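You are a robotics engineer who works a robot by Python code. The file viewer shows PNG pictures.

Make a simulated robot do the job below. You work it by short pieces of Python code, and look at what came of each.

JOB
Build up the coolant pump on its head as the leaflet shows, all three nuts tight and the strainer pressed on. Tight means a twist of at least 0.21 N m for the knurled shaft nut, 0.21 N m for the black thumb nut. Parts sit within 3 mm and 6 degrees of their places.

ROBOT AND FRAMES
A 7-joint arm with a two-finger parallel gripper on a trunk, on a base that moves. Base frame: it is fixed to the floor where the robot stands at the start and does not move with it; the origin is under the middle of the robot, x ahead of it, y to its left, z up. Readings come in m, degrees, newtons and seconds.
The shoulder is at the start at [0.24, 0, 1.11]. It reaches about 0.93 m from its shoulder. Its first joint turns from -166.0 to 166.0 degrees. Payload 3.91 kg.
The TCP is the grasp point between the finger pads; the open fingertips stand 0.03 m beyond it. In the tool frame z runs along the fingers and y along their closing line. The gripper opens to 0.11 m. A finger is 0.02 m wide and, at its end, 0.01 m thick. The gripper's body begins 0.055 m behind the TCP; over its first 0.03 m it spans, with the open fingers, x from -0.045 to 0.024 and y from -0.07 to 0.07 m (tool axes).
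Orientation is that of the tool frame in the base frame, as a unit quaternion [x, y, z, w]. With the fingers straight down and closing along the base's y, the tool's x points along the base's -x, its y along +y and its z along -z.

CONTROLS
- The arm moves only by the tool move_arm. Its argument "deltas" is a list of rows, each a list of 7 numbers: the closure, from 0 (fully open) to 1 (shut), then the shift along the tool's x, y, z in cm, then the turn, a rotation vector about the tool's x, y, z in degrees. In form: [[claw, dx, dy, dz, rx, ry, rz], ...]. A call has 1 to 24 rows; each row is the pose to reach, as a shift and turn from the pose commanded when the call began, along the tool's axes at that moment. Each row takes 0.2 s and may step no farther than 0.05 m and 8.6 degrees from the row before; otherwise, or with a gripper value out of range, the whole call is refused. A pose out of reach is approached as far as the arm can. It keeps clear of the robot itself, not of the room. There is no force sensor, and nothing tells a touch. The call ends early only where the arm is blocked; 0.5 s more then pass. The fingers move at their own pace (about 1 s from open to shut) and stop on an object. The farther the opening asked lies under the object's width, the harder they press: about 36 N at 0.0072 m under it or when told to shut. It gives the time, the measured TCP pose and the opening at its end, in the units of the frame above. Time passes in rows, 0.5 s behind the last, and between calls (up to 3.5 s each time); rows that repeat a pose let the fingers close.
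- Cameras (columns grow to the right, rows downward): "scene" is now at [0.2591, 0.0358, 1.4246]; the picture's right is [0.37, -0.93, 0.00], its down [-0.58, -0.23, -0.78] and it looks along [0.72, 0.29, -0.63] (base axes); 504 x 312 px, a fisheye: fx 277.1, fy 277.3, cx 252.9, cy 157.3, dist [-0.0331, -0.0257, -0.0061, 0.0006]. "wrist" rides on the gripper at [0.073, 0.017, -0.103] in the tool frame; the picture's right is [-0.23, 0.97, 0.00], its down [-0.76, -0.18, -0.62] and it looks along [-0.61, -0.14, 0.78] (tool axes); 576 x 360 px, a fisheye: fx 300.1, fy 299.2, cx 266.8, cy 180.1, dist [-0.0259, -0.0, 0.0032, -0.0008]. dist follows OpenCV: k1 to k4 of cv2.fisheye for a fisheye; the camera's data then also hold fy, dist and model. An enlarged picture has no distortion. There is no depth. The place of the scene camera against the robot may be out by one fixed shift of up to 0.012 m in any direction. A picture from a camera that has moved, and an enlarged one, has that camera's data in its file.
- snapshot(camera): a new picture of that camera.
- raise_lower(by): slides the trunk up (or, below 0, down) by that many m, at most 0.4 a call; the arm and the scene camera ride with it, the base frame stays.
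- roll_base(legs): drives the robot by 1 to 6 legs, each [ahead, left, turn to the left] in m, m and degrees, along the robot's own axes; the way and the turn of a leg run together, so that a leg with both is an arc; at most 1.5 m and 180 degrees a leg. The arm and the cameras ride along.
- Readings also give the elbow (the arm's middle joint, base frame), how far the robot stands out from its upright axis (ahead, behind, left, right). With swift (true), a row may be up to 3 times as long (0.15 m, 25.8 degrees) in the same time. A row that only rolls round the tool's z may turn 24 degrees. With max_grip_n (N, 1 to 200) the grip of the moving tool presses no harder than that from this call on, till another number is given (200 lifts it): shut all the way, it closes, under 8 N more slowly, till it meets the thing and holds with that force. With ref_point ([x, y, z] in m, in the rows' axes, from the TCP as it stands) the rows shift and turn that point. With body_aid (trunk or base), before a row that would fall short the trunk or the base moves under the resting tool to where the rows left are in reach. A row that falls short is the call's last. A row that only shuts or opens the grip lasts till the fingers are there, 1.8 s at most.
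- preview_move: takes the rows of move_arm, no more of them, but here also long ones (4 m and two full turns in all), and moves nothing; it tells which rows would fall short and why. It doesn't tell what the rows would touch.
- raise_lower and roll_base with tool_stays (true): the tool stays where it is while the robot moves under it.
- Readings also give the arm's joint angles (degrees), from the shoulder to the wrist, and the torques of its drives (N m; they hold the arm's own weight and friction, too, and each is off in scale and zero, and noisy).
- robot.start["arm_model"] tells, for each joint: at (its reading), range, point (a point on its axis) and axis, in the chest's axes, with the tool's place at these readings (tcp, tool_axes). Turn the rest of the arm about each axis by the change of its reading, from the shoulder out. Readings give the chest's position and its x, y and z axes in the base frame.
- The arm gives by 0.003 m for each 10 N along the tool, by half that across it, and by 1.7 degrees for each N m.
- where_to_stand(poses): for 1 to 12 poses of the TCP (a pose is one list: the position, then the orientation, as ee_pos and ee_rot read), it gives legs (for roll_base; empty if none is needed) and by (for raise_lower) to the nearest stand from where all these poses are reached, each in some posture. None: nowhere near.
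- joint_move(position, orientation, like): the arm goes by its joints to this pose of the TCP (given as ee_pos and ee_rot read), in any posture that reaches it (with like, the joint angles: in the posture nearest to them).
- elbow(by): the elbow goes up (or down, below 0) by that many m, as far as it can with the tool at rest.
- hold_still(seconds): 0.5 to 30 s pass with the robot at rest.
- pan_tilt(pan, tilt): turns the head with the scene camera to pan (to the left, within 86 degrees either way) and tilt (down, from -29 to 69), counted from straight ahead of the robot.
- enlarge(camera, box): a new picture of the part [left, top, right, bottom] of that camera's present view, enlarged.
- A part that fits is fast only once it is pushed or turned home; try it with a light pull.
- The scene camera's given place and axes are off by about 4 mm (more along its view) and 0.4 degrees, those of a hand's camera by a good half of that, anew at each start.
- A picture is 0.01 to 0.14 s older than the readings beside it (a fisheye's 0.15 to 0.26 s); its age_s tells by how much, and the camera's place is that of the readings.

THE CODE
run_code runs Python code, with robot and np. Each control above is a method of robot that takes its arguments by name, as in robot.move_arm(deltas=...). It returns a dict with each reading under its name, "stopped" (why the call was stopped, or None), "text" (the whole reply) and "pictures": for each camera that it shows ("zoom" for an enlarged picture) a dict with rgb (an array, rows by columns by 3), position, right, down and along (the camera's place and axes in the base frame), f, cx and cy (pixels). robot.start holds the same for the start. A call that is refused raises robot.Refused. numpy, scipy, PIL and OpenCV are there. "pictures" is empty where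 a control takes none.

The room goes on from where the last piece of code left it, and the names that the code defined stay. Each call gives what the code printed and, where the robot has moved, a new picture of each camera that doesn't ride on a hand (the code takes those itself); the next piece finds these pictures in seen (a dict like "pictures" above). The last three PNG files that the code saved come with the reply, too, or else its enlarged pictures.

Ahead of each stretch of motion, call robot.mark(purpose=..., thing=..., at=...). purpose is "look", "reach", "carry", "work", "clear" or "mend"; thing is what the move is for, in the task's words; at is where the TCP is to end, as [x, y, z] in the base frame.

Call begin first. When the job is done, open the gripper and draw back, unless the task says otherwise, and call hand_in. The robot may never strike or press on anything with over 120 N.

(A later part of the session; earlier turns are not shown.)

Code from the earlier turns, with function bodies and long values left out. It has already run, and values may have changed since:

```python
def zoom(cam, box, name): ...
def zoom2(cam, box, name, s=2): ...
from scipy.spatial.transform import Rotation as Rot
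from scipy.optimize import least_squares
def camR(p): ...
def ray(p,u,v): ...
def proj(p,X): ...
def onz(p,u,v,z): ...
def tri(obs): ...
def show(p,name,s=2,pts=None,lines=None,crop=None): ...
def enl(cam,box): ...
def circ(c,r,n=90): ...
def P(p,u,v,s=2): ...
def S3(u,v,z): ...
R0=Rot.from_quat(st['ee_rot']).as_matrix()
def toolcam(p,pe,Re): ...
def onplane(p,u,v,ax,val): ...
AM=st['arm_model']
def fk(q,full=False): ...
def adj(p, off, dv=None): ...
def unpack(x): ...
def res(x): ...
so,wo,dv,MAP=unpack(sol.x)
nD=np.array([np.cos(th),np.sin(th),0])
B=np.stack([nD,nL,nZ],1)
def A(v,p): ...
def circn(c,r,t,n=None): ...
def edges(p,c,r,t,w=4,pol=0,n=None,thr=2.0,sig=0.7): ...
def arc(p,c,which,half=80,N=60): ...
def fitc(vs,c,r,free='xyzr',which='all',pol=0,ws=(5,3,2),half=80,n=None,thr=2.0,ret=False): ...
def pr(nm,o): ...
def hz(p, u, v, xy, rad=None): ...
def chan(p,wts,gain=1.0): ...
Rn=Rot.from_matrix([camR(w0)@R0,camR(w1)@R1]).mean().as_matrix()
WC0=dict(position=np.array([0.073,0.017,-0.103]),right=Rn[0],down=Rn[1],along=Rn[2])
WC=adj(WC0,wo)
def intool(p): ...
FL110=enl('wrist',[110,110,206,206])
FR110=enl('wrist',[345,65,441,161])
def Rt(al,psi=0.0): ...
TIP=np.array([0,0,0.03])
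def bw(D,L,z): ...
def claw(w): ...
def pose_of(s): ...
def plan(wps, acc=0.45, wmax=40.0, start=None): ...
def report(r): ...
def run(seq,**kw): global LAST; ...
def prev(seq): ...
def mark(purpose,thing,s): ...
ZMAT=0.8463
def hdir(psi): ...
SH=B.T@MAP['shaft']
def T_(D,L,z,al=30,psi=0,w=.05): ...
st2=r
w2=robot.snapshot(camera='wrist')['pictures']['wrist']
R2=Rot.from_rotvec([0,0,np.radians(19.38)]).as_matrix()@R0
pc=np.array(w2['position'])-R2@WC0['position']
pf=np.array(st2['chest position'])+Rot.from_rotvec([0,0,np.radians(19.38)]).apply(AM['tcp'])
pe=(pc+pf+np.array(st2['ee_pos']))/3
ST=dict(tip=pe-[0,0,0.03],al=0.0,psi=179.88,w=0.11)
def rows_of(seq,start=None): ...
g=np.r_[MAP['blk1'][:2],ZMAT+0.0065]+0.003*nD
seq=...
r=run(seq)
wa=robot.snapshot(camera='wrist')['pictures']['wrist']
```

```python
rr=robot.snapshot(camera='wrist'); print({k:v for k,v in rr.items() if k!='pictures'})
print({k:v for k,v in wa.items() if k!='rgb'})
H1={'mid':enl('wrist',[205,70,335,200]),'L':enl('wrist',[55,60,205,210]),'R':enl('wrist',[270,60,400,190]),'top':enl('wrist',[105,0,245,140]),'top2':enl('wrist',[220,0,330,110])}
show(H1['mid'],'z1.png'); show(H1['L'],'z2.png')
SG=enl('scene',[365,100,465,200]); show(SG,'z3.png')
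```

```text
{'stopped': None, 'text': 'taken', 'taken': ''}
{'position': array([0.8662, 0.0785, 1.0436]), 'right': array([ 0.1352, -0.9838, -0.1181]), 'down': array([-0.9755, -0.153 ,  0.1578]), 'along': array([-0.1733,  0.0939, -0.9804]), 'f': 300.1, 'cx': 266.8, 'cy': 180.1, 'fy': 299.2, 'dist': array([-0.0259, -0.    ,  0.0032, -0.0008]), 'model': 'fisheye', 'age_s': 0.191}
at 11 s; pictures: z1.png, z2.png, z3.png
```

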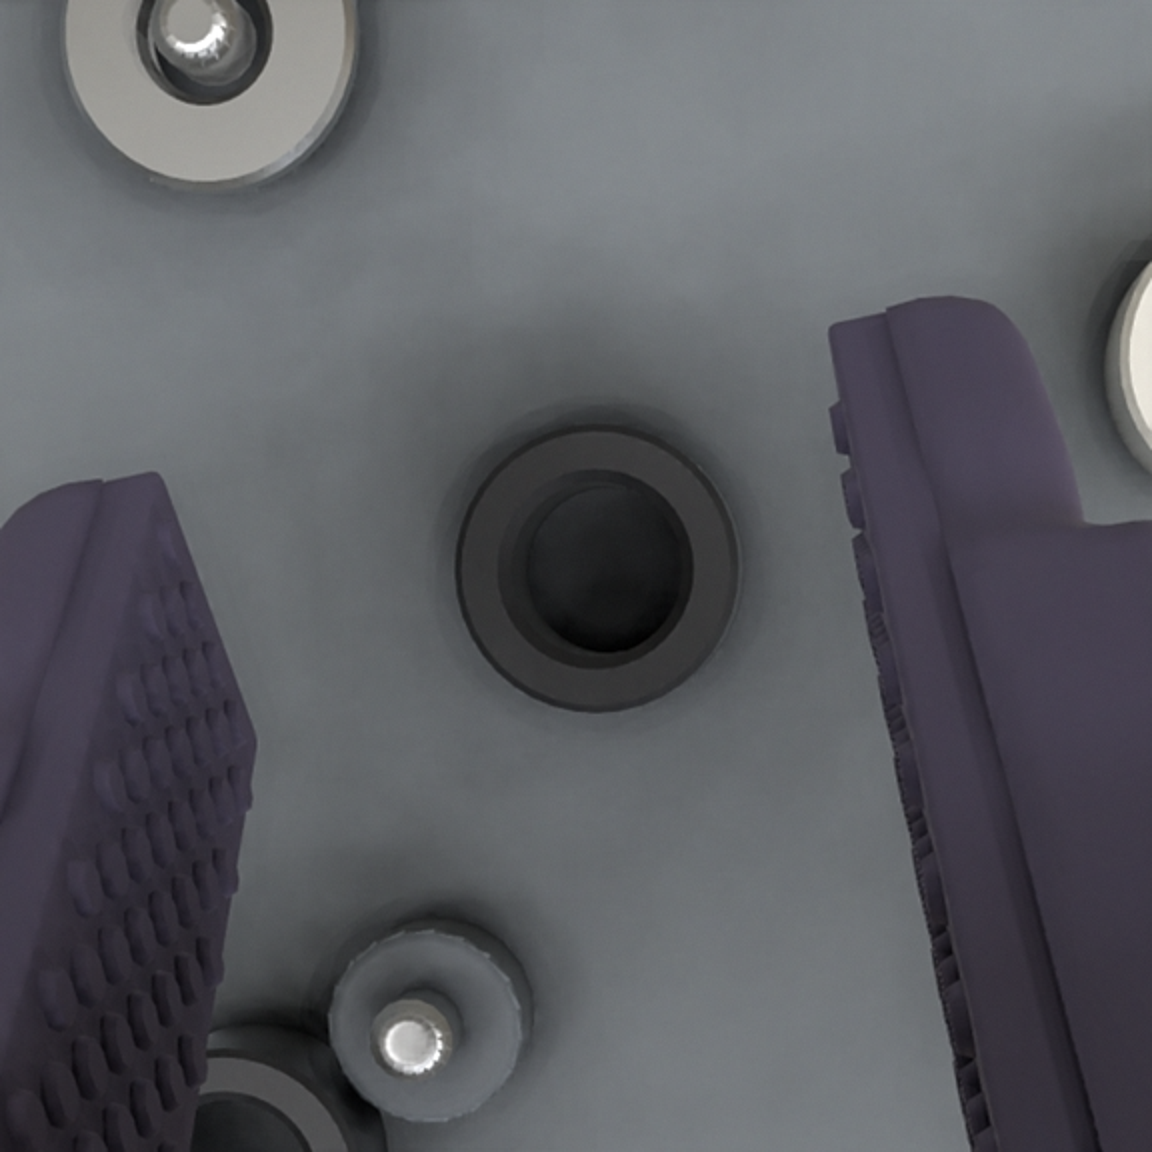

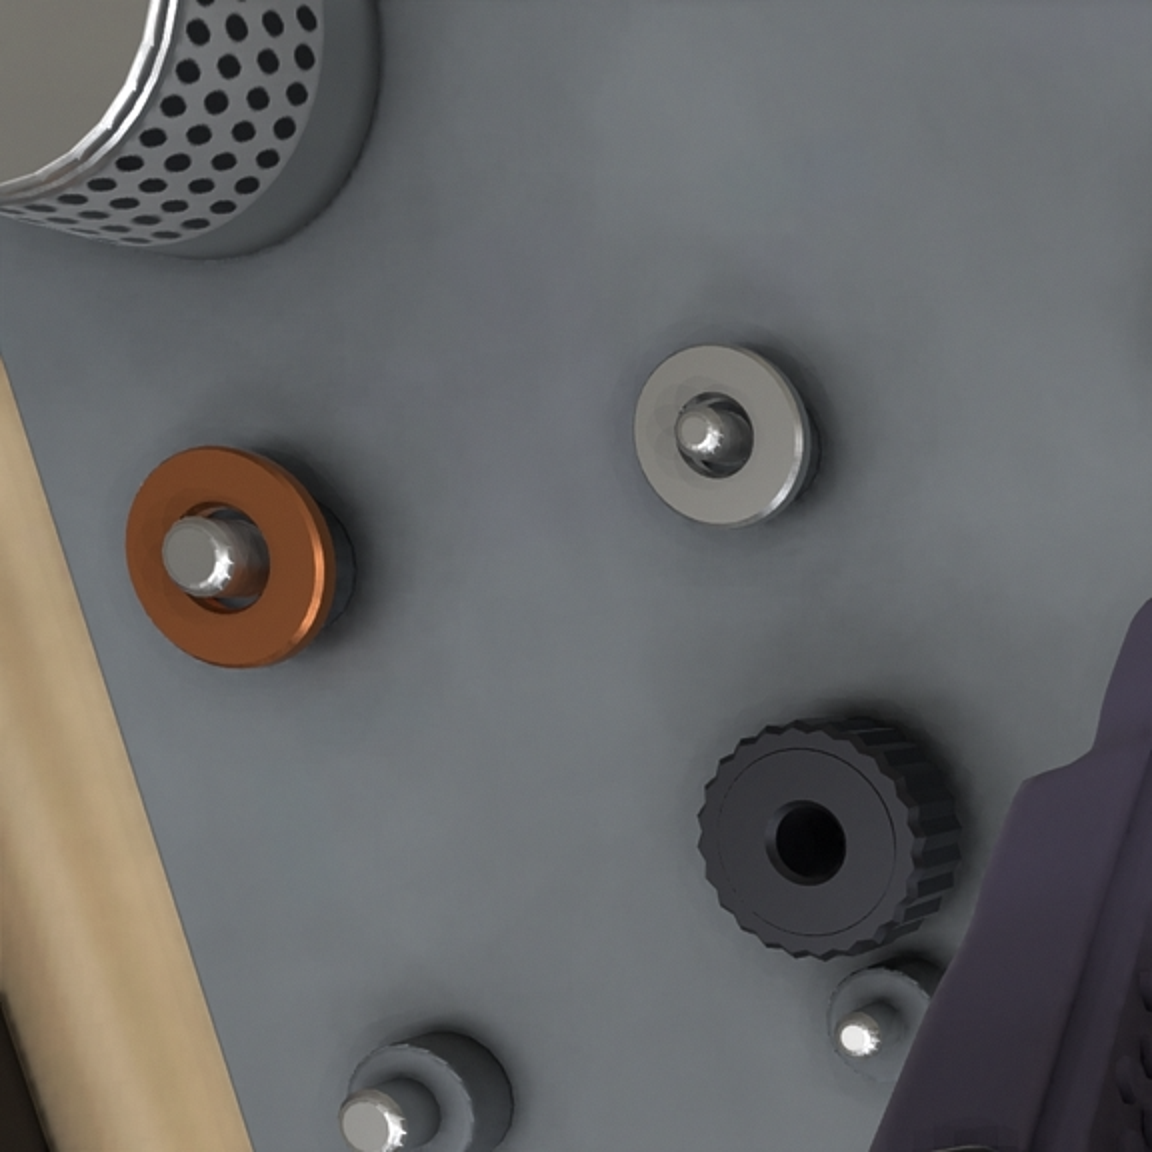

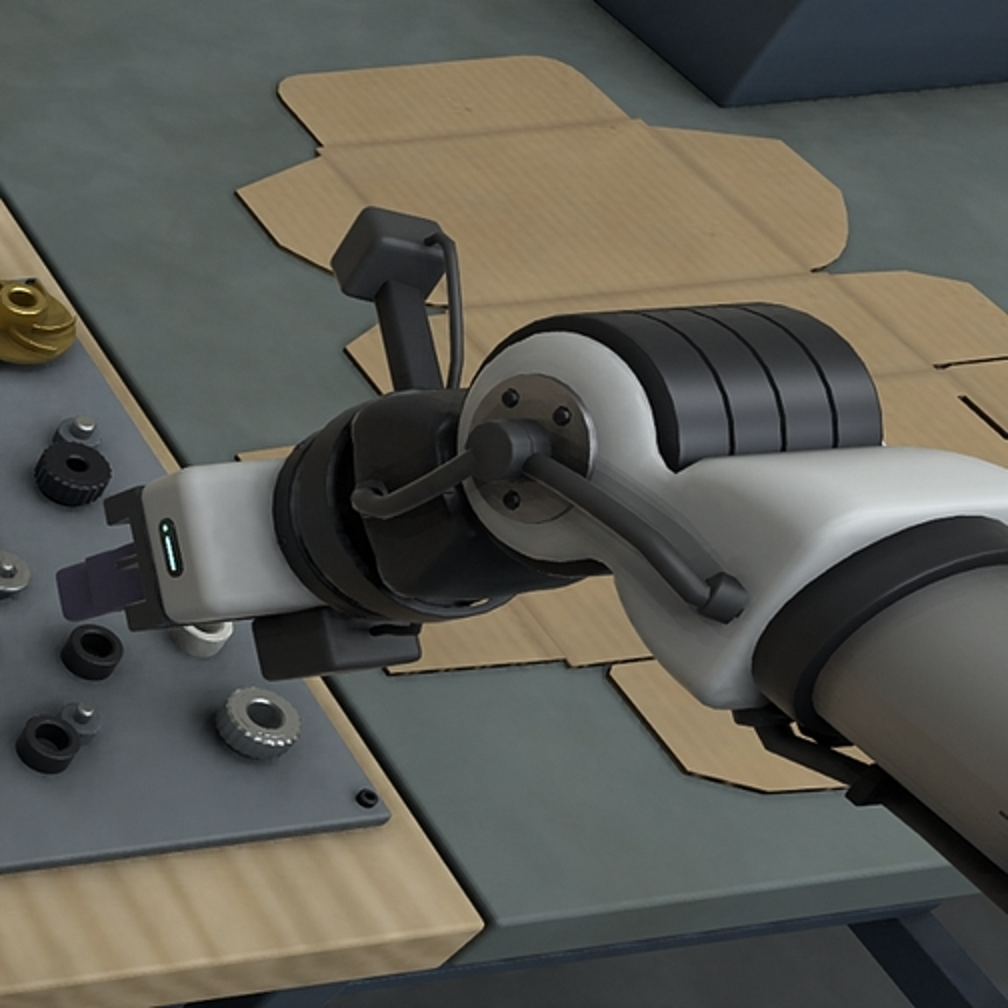

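```python
for nm,a,b,sg in [('LA',(FL110,625,363),(157,471),-1),('LB',(FL110,788,665),(258,742),-1),('Lseam',(FL110,561,373),(102,480),-1),('RA',(FR110,286,436),(829,325),1),('Rseam',(FR110,356,417),(887,308),1)]:
    for op in (0.0382,0.034):
        pa=intool(a[0]); pb=intool(H1['mid']); pb['position']=pb['position']+np.array([0,sg*(0.1099-op)/2,0])
        X,e=tri([P(pa,a[1],a[2]),P(pb,*b)]); print(nm,op,X*1e3,e)
show(H1['R'],'z1.png'); show(H1['top'],'z2.png'); show(H1['top2'],'z3.png')
```

```text
LA 0.0382 [  9.3348 -55.8043  30.4024] [3e-05, 3e-05]
LA 0.034 [  5.7983 -60.116   38.1419] [3e-05, 3e-05]
LB 0.0382 [ -9.725  -55.5313  29.9198] [6e-05, 6e-05]
LB 0.034 [-14.378 -59.827  37.631] [7e-05, 7e-05]
Lseam 0.0382 [  9.7171 -59.0066  29.989 ] [4e-05, 4e-05]
Lseam 0.034 [  6.203  -63.5058  37.7043] [4e-05, 4e-05]
RA 0.0382 [ 9.1782 55.6398 30.6391] [2e-05, 2e-05]
RA 0.034 [ 5.6326 57.8562 38.3924] [2e-05, 2e-05]
Rseam 0.0382 [ 9.697  58.9429 30.009 ] [5e-05, 5e-05]
Rseam 0.034 [ 6.1818 61.3529 37.7254] [5e-05, 5e-05]
at 11 s; pictures: z1.png, z2.png, z3.png
```

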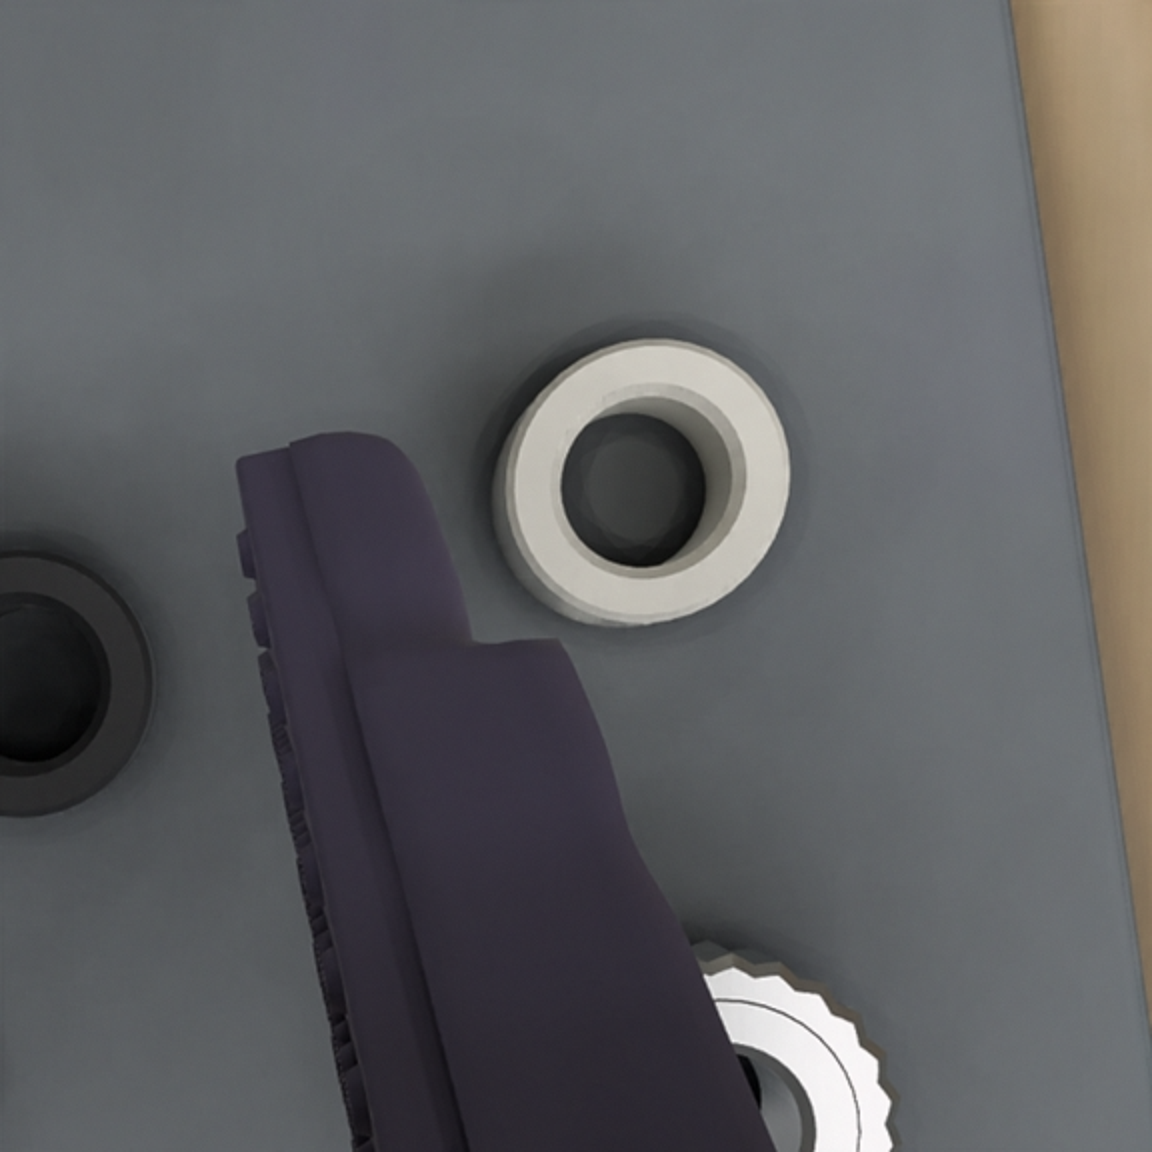

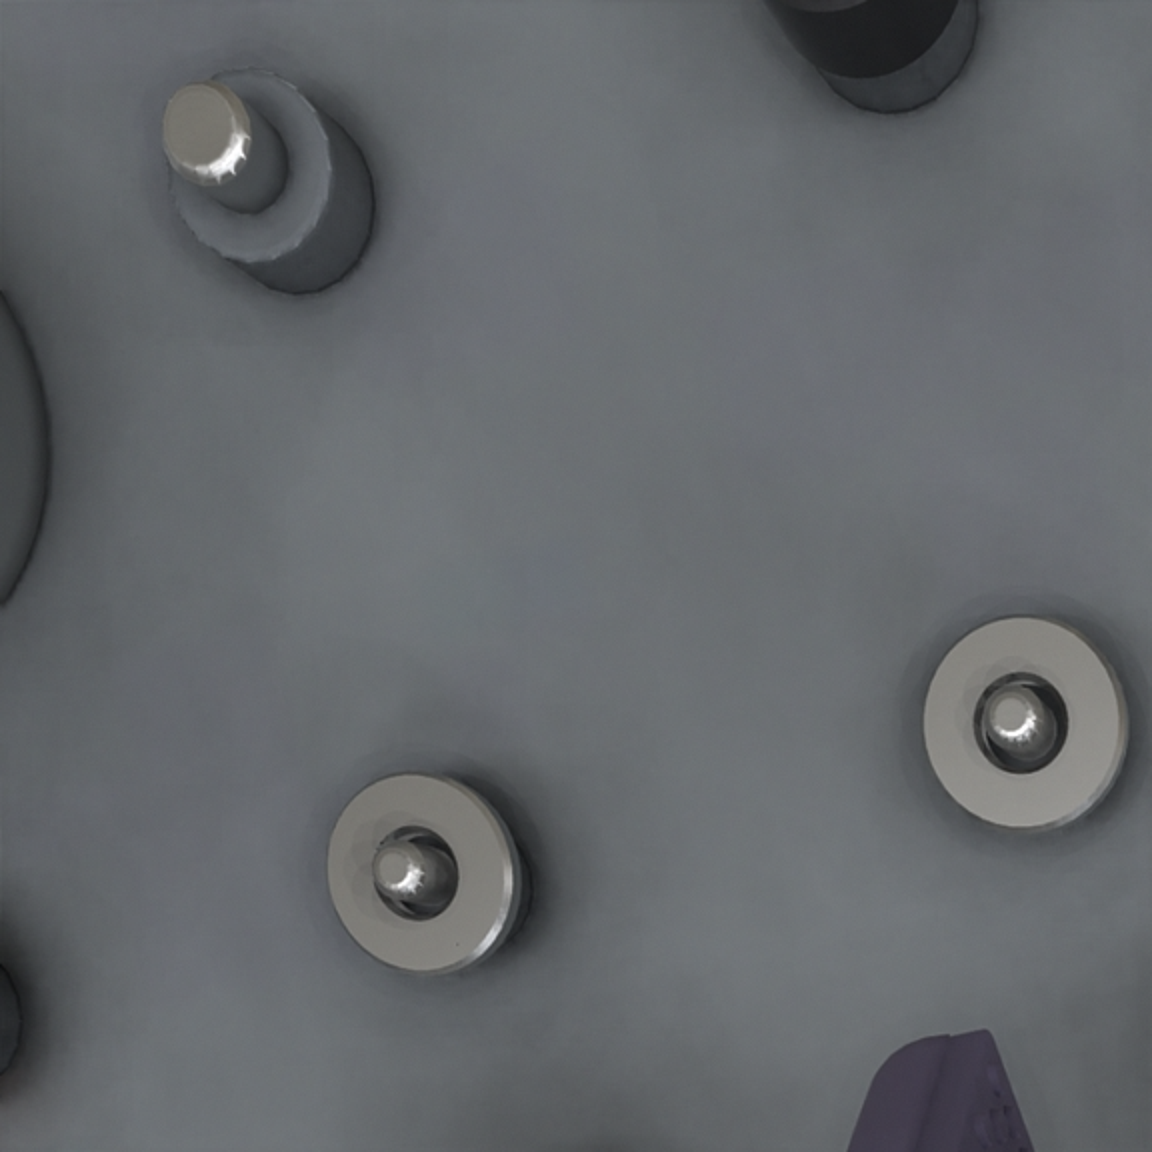

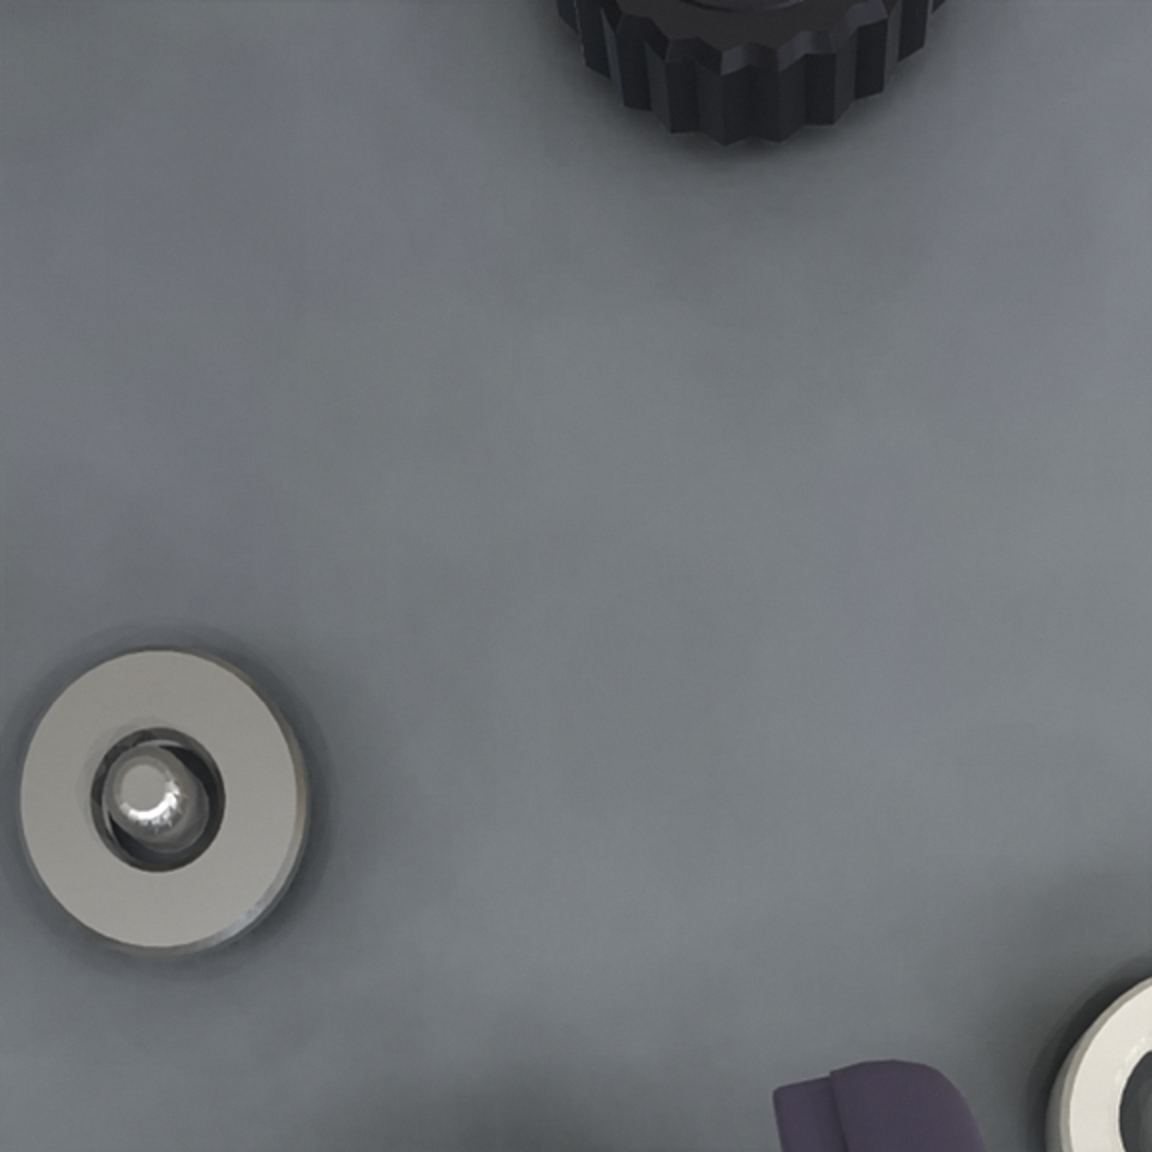

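```python
def camat(p,pe,Re):
    q=dict(p); q['position']=pe+Re@WC['position']
    for k in('right','down','along'): q[k]=Re@WC[k]
    return q
def pnp(obs,s=None,rw=0.3):
    pe,Re=pose_of(s or ST)
    def f(x):
        R=Rot.from_rotvec(x[3:]).as_matrix()@Re; tip=pe+Re@TIP+x[:3]; r=[]
        for p,X,u,v in obs: r+=list(proj(camat(p,tip-R@TIP,R),X)-np.array(P(p,u,v)[1:]))
        return np.r_[r,x[3:]/np.radians(rw)]
    s_=least_squares(f,np.zeros(6),x_scale=1e-3,loss='soft_l1'); x=s_.x
    print('tip true-cmd DLz',B.T@x[:3]*1e3,'rot',B.T@np.degrees(x[3:]),'res',s_.fun[:-3].round(1))
    return x
obs=[(H1['mid'],MAP['blk1'],596,568),(H1['mid'],MAP['pegB'],411,1043),(H1['L'],MAP['cu'],189,554),(H1['L'],MAP['w1'],694,430),(H1['L'],MAP['thA'],806,842),(H1['L'],MAP['pegA'],855,1038),(H1['R'],MAP['white'],649,480),(H1['top'],MAP['pegD'],199,124),(H1['top'],MAP['w2'],1009,712),(H1['top'],MAP['w1'],393,865)]
x=pnp(obs)
pe,Re=pose_of(ST); Rm=Rot.from_rotvec(x[3:]).as_matrix()@Re; cam=camat(H1['mid'],ST['tip']+x[:3]-Rm@TIP,Rm)
o1=pr('outer',fitc([cam],MAP['blk1']-[0,0,.0005],0.0103,free='xyr',pol=1,ws=(6,3)))
o2=pr('chamfer',fitc([cam],MAP['blk1'],0.0072,free='xyr',pol=1,ws=(4,3)))
cw=camat(H1['R'],ST['tip']+x[:3]-Rm@TIP,Rm)
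o3=pr('white bore',fitc([cw],MAP['white']-[0,0,.0008],0.0063,free='r',pol=1,which='near',half=60,ws=(6,3)))
o4=pr('white out',fitc([cw],MAP['white']-[0,0,.0005],0.0103,free='r',pol=-1,which='far',half=60,ws=(6,3)))
pe_=np.array(wa['position'])-camR(wa).T@Rn@WC0['position']; Rr=camR(wa).T@Rn
print('camera-reported tip-cmd',B.T@(pe_+Rr@TIP-ST['tip'])*1e3,B.T@Rot.from_matrix(Rr@Re.T).as_rotvec(degrees=True))
def fkw(r):
    p,R=fk(r['joint angles']); C=Rot.from_rotvec([0,0,np.radians(19.35)]).as_matrix(); return np.array(r['chest position'])+C@p,C@R
p,R=fkw(LAST); print('fk tip-cmd',B.T@(p+R@TIP-ST['tip'])*1e3,B.T@Rot.from_matrix(R@Re.T).as_rotvec(degrees=True))
```

```text
tip true-cmd DLz [-1.5311  0.4743 -0.0186] rot [ 0.1188 -0.0989 -0.2395] res [-0.2  0.2 -1.  -1.3 -0.3 -0.   1.6 -0.4 -2.5  1.  -0.4 -1.3  0.8 -0.2 -1.4  0.1  2.7  0.9  1.8  0.9]
outer [0.8633 0.0947 0.8574] d=20.96 (120, 0.09)
chamfer [0.8633 0.0947 0.8579] d=14.48 (112, 0.06)
white bore [0.885  0.0493 0.8575] d=13.07 (60, 0.25)
white out [0.885  0.0493 0.8578] d=20.52 (60, 0.22)
camera-reported tip-cmd [-1.899   1.5728 -0.7854] [ 0.2845 -0.1583 -0.3682]
fk tip-cmd [-1.4209  0.8726  1.0155] [ 0.2682 -0.1351 -0.2506]
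at 11 s; pictures: none, as the robot has not moved
```

```python
def plan(wps,acc=0.6,wmax=40.0,start=None):
    S=[dict(start or ST)]
    for w in wps:
        s={k:S[-1][k] for k in('tip','al','psi','w')}; s.update(w); S.append(s)
    V=np.array([np.r_[s['tip'],s['al'],s['psi']] for s in S])
    ln=[max(np.linalg.norm(V[i+1,:3]-V[i,:3]),0.0004*np.hypot(*(V[i+1,3:5]-V[i,3:5])),1e-5) for i in range(len(V)-1)]
    pts=[V[0]]; vl=[S[1].get('v',0.22)]; ws=[S[1]['w']]; cur=V[0]
    for i in range(1,len(V)):
        v=S[i].get('v',0.22)
        if i<len(V)-1:
            r=S[i].get('r',0.04); fa=min(r/ln[i-1],0.5 if i>1 else 0.9); fb=min(r/ln[i],0.5 if i<len(V)-2 else 0.9)
            a=V[i]+(V[i-1]-V[i])*fa; b=V[i]+(V[i+1]-V[i])*fb; v2=S[i+1].get('v',0.22)
        else: a=V[i]
        for t in np.linspace(0,1,61)[1:]: pts.append(cur+(a-cur)*t); vl.append(v); ws.append(S[i]['w'])
        if i<len(V)-1:
            for t in np.linspace(0,1,41)[1:]: pts.append((1-t)**2*a+2*t*(1-t)*V[i]+t*t*b); vl.append(v+(v2-v)*t); ws.append(S[i+(t>.5)]['w'])
            cur=b
    pts=np.array(pts); vl=np.array(vl)
    tcp=np.array([p[:3]-Rt(p[3],p[4])@TIP for p in pts])
    dth=np.hypot(np.diff(pts[:,3]),np.diff(pts[:,4])); dp=np.linalg.norm(np.diff(tcp,axis=0),axis=1)
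    ds=np.maximum(np.maximum(dp,dth/wmax*vl[1:]),1e-9)
    v=vl.copy(); v[0]=v[-1]=0.004
    for i in range(1,len(v)): v[i]=min(v[i],np.sqrt(v[i-1]**2+2*acc*ds[i-1]))
    for i in range(len(v)-2,-1,-1): v[i]=min(v[i],np.sqrt(v[i+1]**2+2*acc*ds[i]))
    t=np.r_[0,np.cumsum(2*ds/(v[1:]+v[:-1]))]; n=max(1,int(np.ceil(t[-1]/0.2-1e-6)))
    tt=np.linspace(0,t[-1],n+1)[1:]; Q=np.stack([np.interp(tt,t,pts[:,k]) for k in range(5)],1)
    return [dict(tip=q[:3],al=q[3],psi=q[4],w=ws[min(np.searchsorted(t,a_),len(ws)-1)]) for q,a_ in zip(Q,tt)]
def wsnap(name='w.png'):
    p=robot.snapshot(camera='wrist')['pictures']['wrist']
    if name: show(p,name)
    return p
MID=[215,75,325,185]
off=x[:3].copy()
gt=g-off
seq=plan([dict(tip=gt+[0,0,0.012],v=0.1,r=0.005),dict(tip=gt,v=0.04)],acc=0.3)
seq+=[dict(seq[-1],w=0.0)]
print(len(seq))
r=run(seq,max_grip_n=20)
G1=enl('wrist',MID); show(G1,'z1.png')
SG=enl('scene',[350,140,410,200]); show(SG,'z2.png')
```

```text
5
t 13.1 stop None | meas-cmd DLz mm [-1.1 -0.8  0.2] rot [-0.2  -0.07 -0.12] open 20.1 tip [ 0.85   -0.1995  0.8528]
   q [108.4, 96.6, -102.6, 108.7, -87.5, 45.9, -0.9] tau [-0.08, 15.5, 10.57, -1.1, -0.12, -0.56, 0.09] elbow [ 0.3826 -0.156   1.1425] chest z 1.1096
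   TEXT ["joints allow a turn about the tool's z of: [170.0, -170.0]"]
at 13 s; pictures: scene, z1.png, z2.png
```

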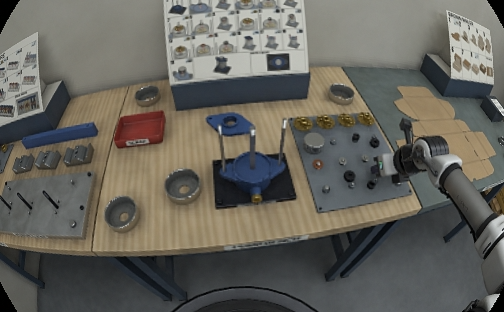

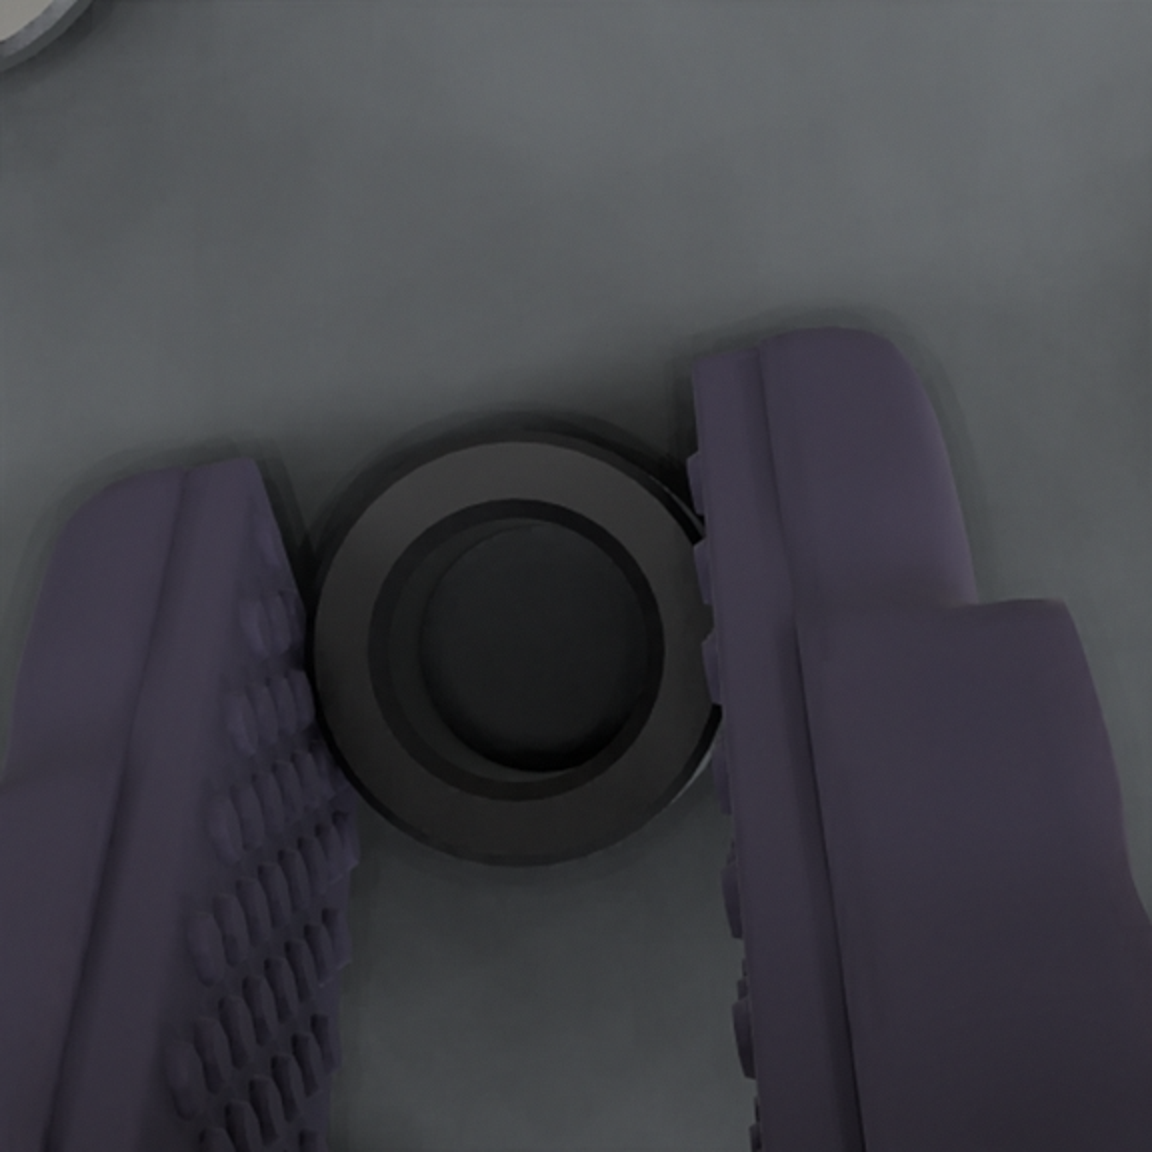

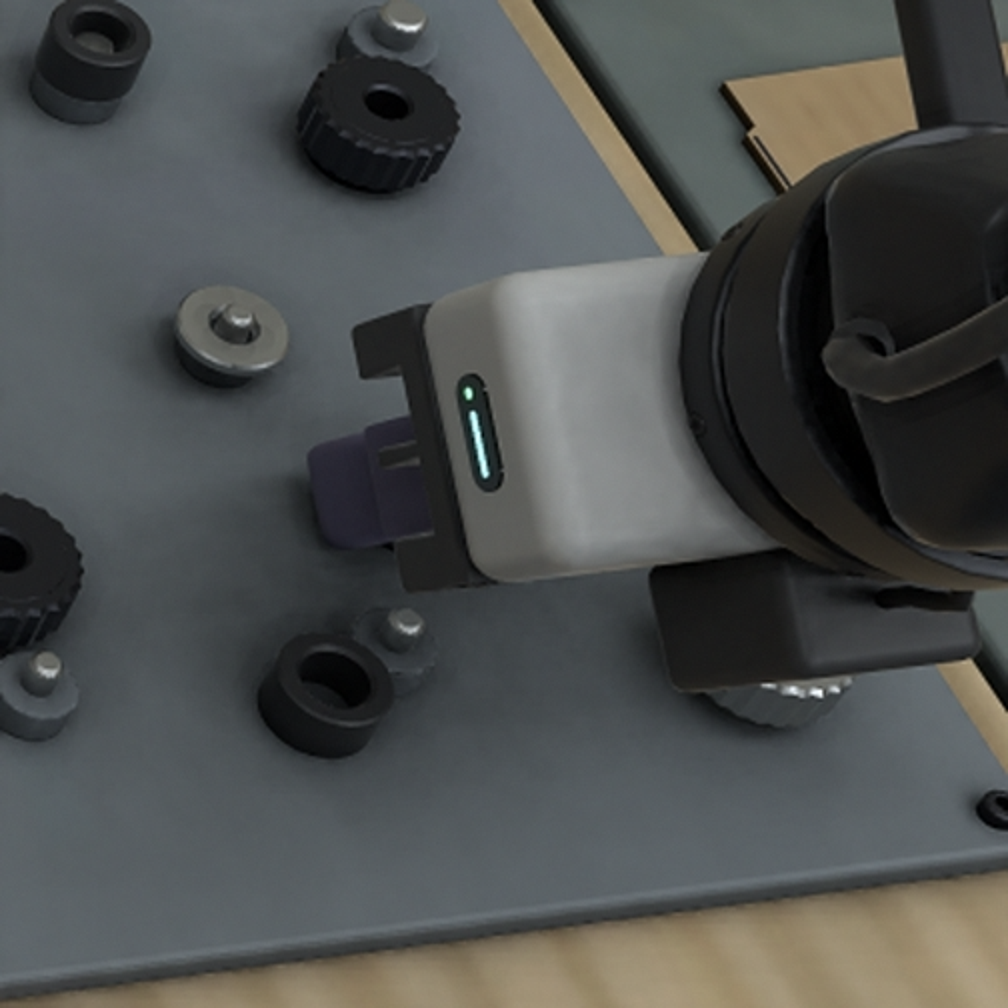

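```python
def cam0(p,s=None):
    return camat(p,*pose_of(s or ST))
def rel(o,s=None): return (B.T@(o[0]-(s or ST)['tip'])*1e3).round(2)
c=cam0(G1)
g0=onz(c,*P(G1,517,650)[1:],ST['tip'][2]+0.0053)
o=pr('chamfer',fitc([c],g0,0.00724,free='xyz',pol=1,ws=(5,3,2))); print(rel(o))
o2=pr('chamfer r',fitc([c],g0,0.00724,free='xyr',pol=1,ws=(5,3,2))); print(rel(o2))
show(c,'z1.png',lines=[proj(c,circ(o[0],o[1])),proj(c,circ(o[0]-[0,0,.0112],0.0064)),proj(c,circ(o[0]-[0,0,.0008],0.0064))])
HELD=o[0]-ST['tip']
ZSH=1.019
hov=np.r_[MAP['shaft'][:2]-HELD[:2],ZSH+0.008+0.012-HELD[2]]-off*0.7
print(B.T@hov)
t0=B.T@ST['tip']
seq=plan([dict(tip=ST['tip']+[0,0,0.09],r=0.06),dict(tip=bw(0.87,-0.02,1.07),r=0.08),dict(tip=hov+[0,0,0.035],r=0.025),dict(tip=hov,v=0.08)])
prev(seq); print(np.array([B.T@s['tip'] for s in seq]).round(3))
```

```text
chamfer [0.8645 0.0947 0.858 ] d=14.48 (120, 0.07)
[-3.45  0.13  5.14]
chamfer r [0.8645 0.0947 0.8581] d=14.46 (120, 0.07)
[-3.45  0.11  5.3 ]
[0.8787 0.1313 1.0339]
13 every row is in reach
[[ 0.85  -0.199  0.865]
 [ 0.85  -0.198  0.901]
 [ 0.852 -0.184  0.942]
 [ 0.855 -0.155  0.974]
 [ 0.859 -0.119  1.   ]
 [ 0.863 -0.084  1.025]
 [ 0.867 -0.046  1.047]
 [ 0.87  -0.005  1.062]
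 [ 0.873  0.038  1.069]
 [ 0.876  0.081  1.069]
 [ 0.878  0.122  1.065]
 [ 0.879  0.131  1.045]
 [ 0.879  0.131  1.034]]
at 13 s; pictures: scene, z1.png
```

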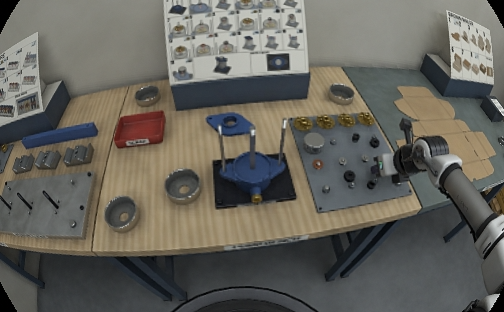

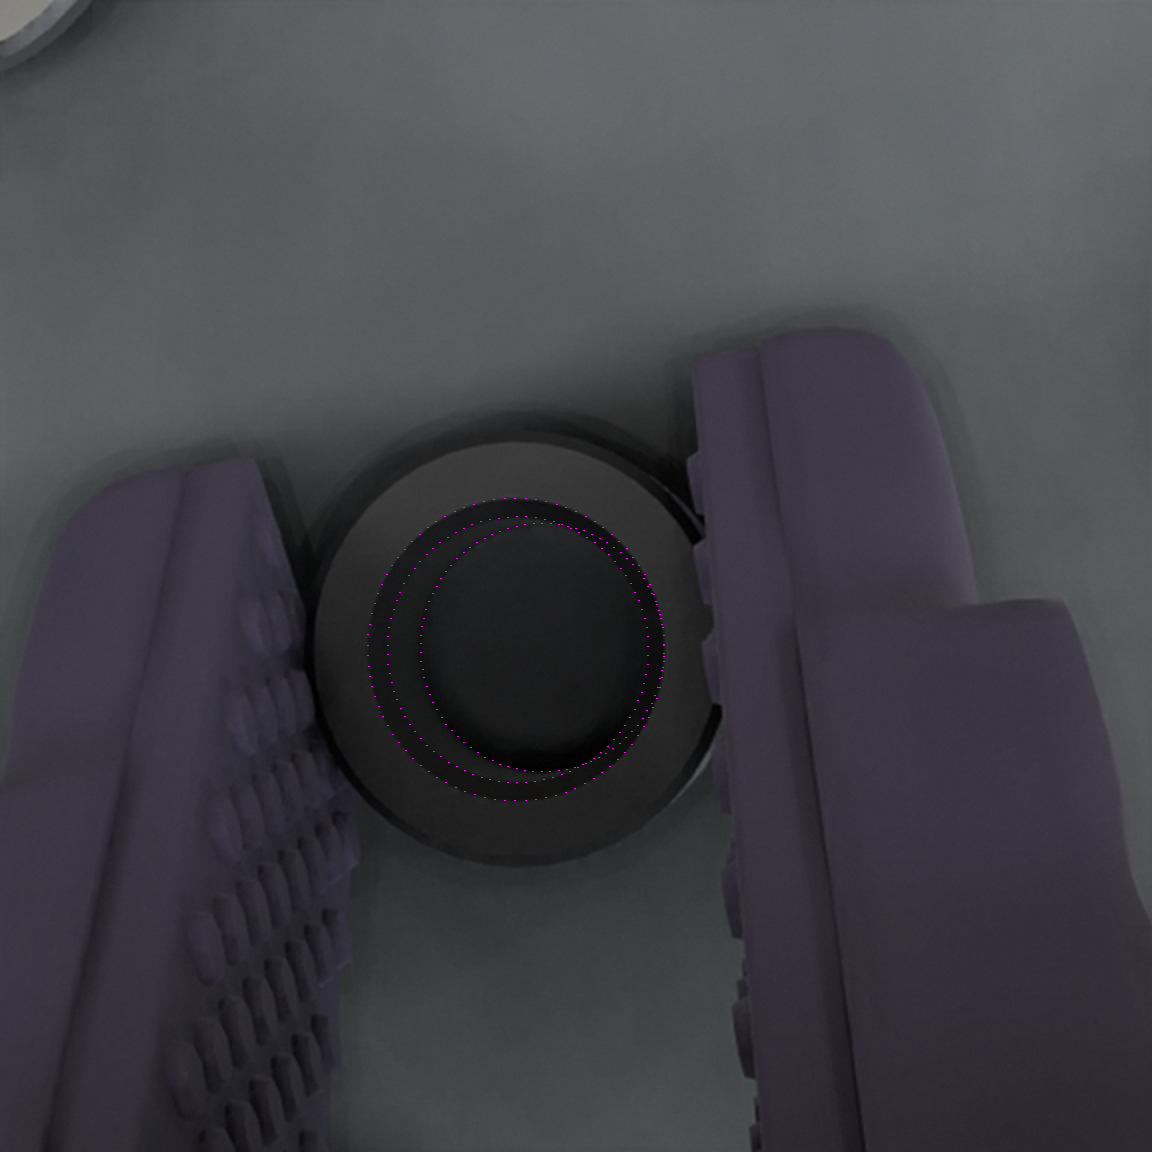

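```python
mark('carry','black spacer',dict(ST,tip=hov-[0,0,0.136]))
r=run(seq)
wb=wsnap(); I1=enl('wrist',MID); show(I1,'z1.png')
```

```text
t 16.2 stop None | meas-cmd DLz mm [ 0.  -0.3 -0.4] rot [ 0.07 -0.11  0.18] open 20.1 tip [0.8787 0.1313 1.0339]
   q [84.9, 106.2, -71.6, 137.2, -91.0, 73.1, 58.5] tau [-0.1, 10.66, 8.26, -3.46, -0.75, -0.35, 0.12] elbow [ 0.5257 -0.1465  1.2224] chest z 1.1108
   TEXT ["joints allow a turn about the tool's z of: [110.0, -230.0]"]
at 16 s; pictures: scene, w.png, z1.png
```

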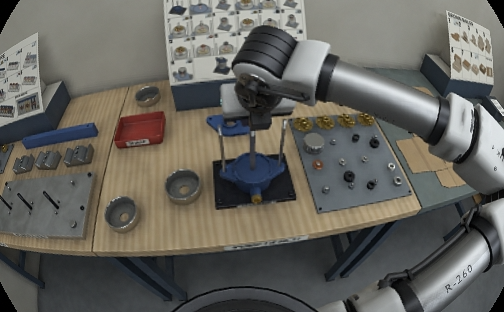

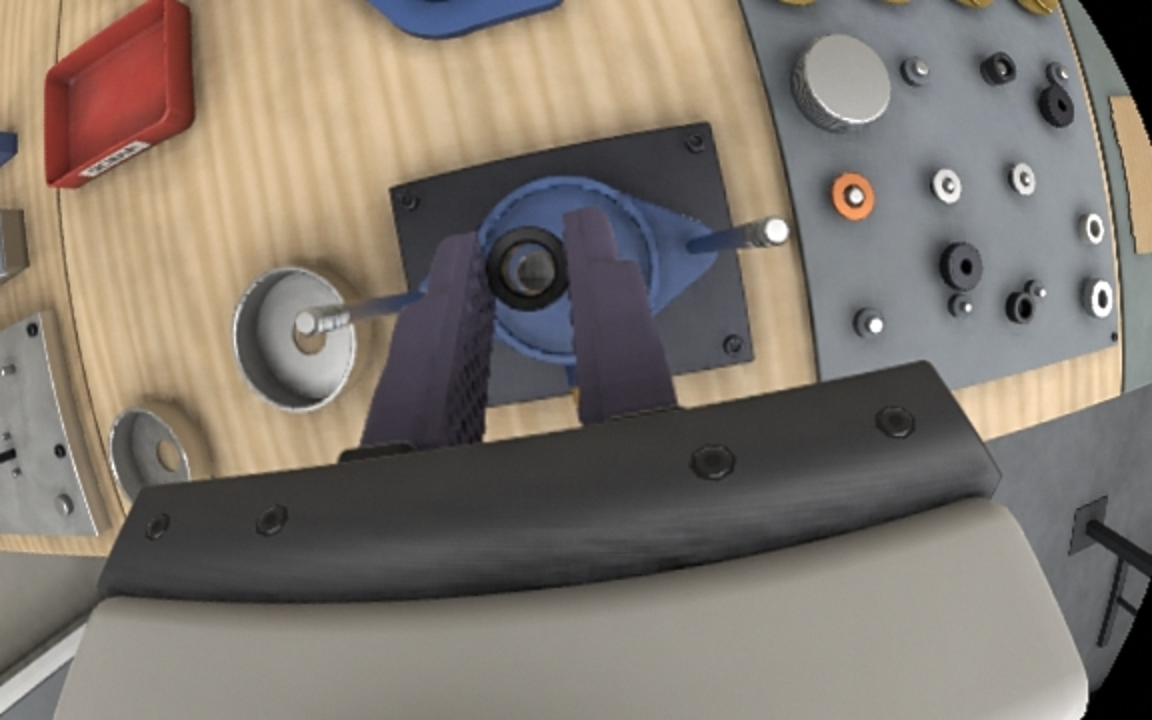

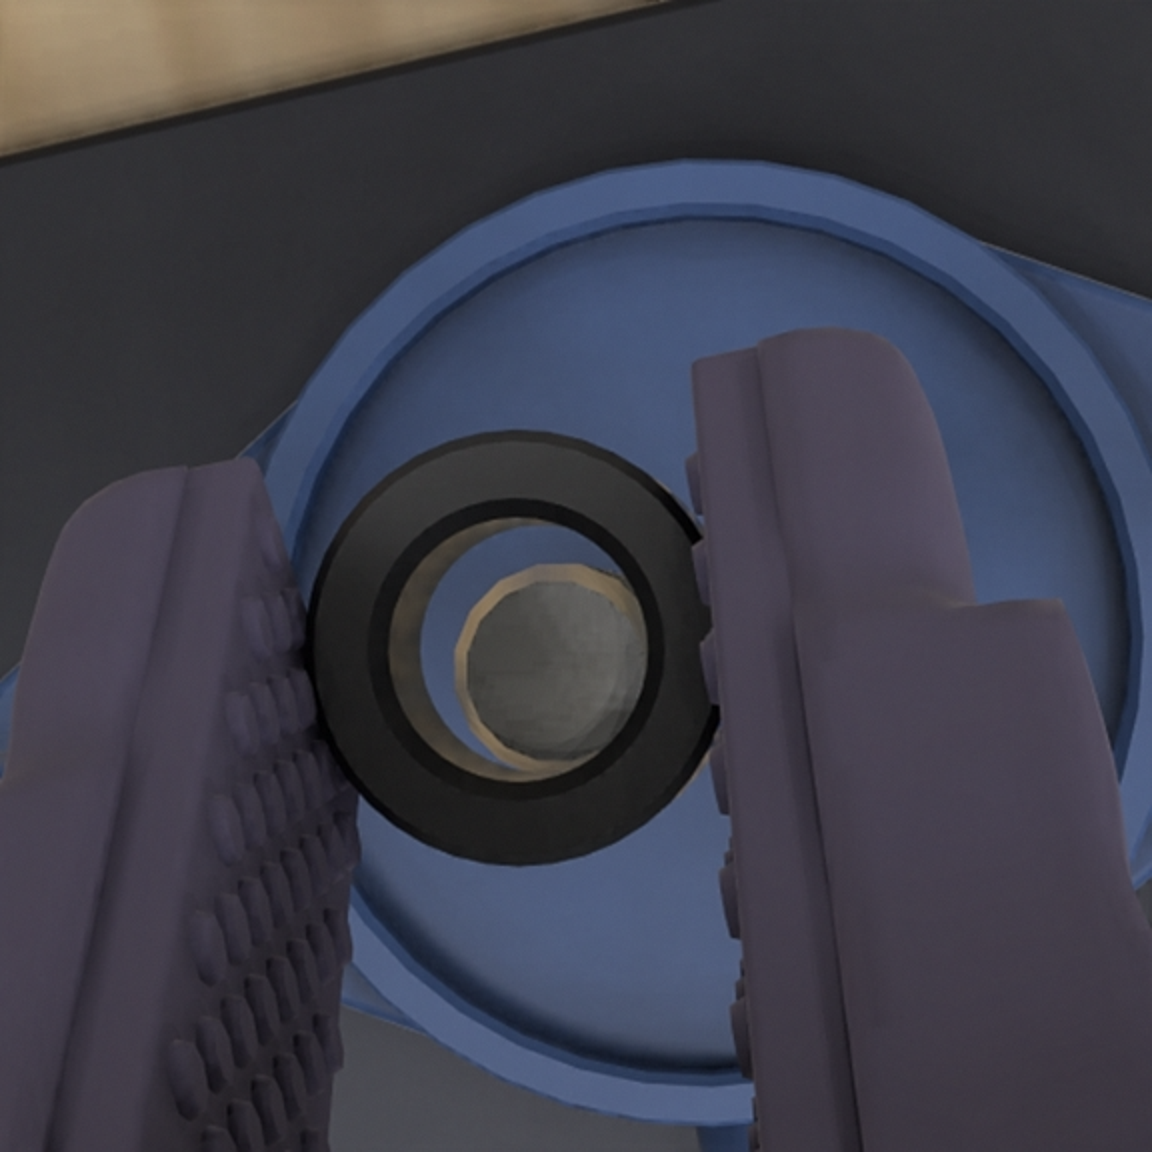

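```python
def rods(s=None,zguess=1.0343):
    out=[]
    cw=cam0(wsnap(None),s)
    for k in('rodL','rodR'):
        u,v=proj(cw,MAP[k]+CO); b=[u-30,v-30,u+30,v+30]
        c=cam0(enl('wrist',b),s); out.append(c)
    return out
CO=np.zeros(3)
c=cam0(I1)
o=pr('chamfer',fitc([c],ST['tip']+HELD,0.00724,free='xyz',pol=1)); print(rel(o))
g0=onz(c,*P(I1,565,671)[1:],ZSH)
ot=pr('shaft face',fitc([c],g0,0.005,free='xyr',pol=1,ws=(4,2))); print(rel(ot))
ot2=pr('shaft outer',fitc([chan(c,[1,0,-1])],g0-[0,0,.001],0.0057,free='xyr',pol=-1,ws=(4,2))); print(rel(ot2))
ri=pr('ring in',fitc([c],[*g0[:2],0.895],0.0412,free='xyr',pol=1,ws=(8,4,2))); print(rel(ri))
ro=pr('ring out',fitc([c],[*g0[:2],0.895],0.0448,free='xyr',pol=-1,ws=(8,4,2))); print(rel(ro))
show(c,'z1.png',lines=[proj(c,circ(a[0],a[1])) for a in(o,ot,ot2,ri,ro)])
rc=rods(); 
show(rc[0],'z2.png',s=1,pts=[proj(rc[0],MAP['rodL'])]); show(rc[1],'z3.png',s=1,pts=[proj(rc[1],MAP['rodR'])])
```

```text
chamfer [0.7813 0.416  1.039 ] d=14.48 (119, 0.08)
[-3.42  0.12  5.16]
shaft face [0.7799 0.4161 1.019 ] d=9.85 (85, 0.2)
[ -4.68   0.68 -14.87]
shaft outer [0.78  0.416 1.018] d=11.68 (65, 0.2)
[ -4.64   0.55 -15.87]
ring in [0.7796 0.4153 0.895 ] d=82.68 (58, 0.36)
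[  -5.24   -0.02 -138.87]
ring out [0.7795 0.4158 0.895 ] d=91.52 (58, 0.17)
[  -5.14    0.53 -138.87]
at 16 s; pictures: z1.png, z2.png, z3.png
```

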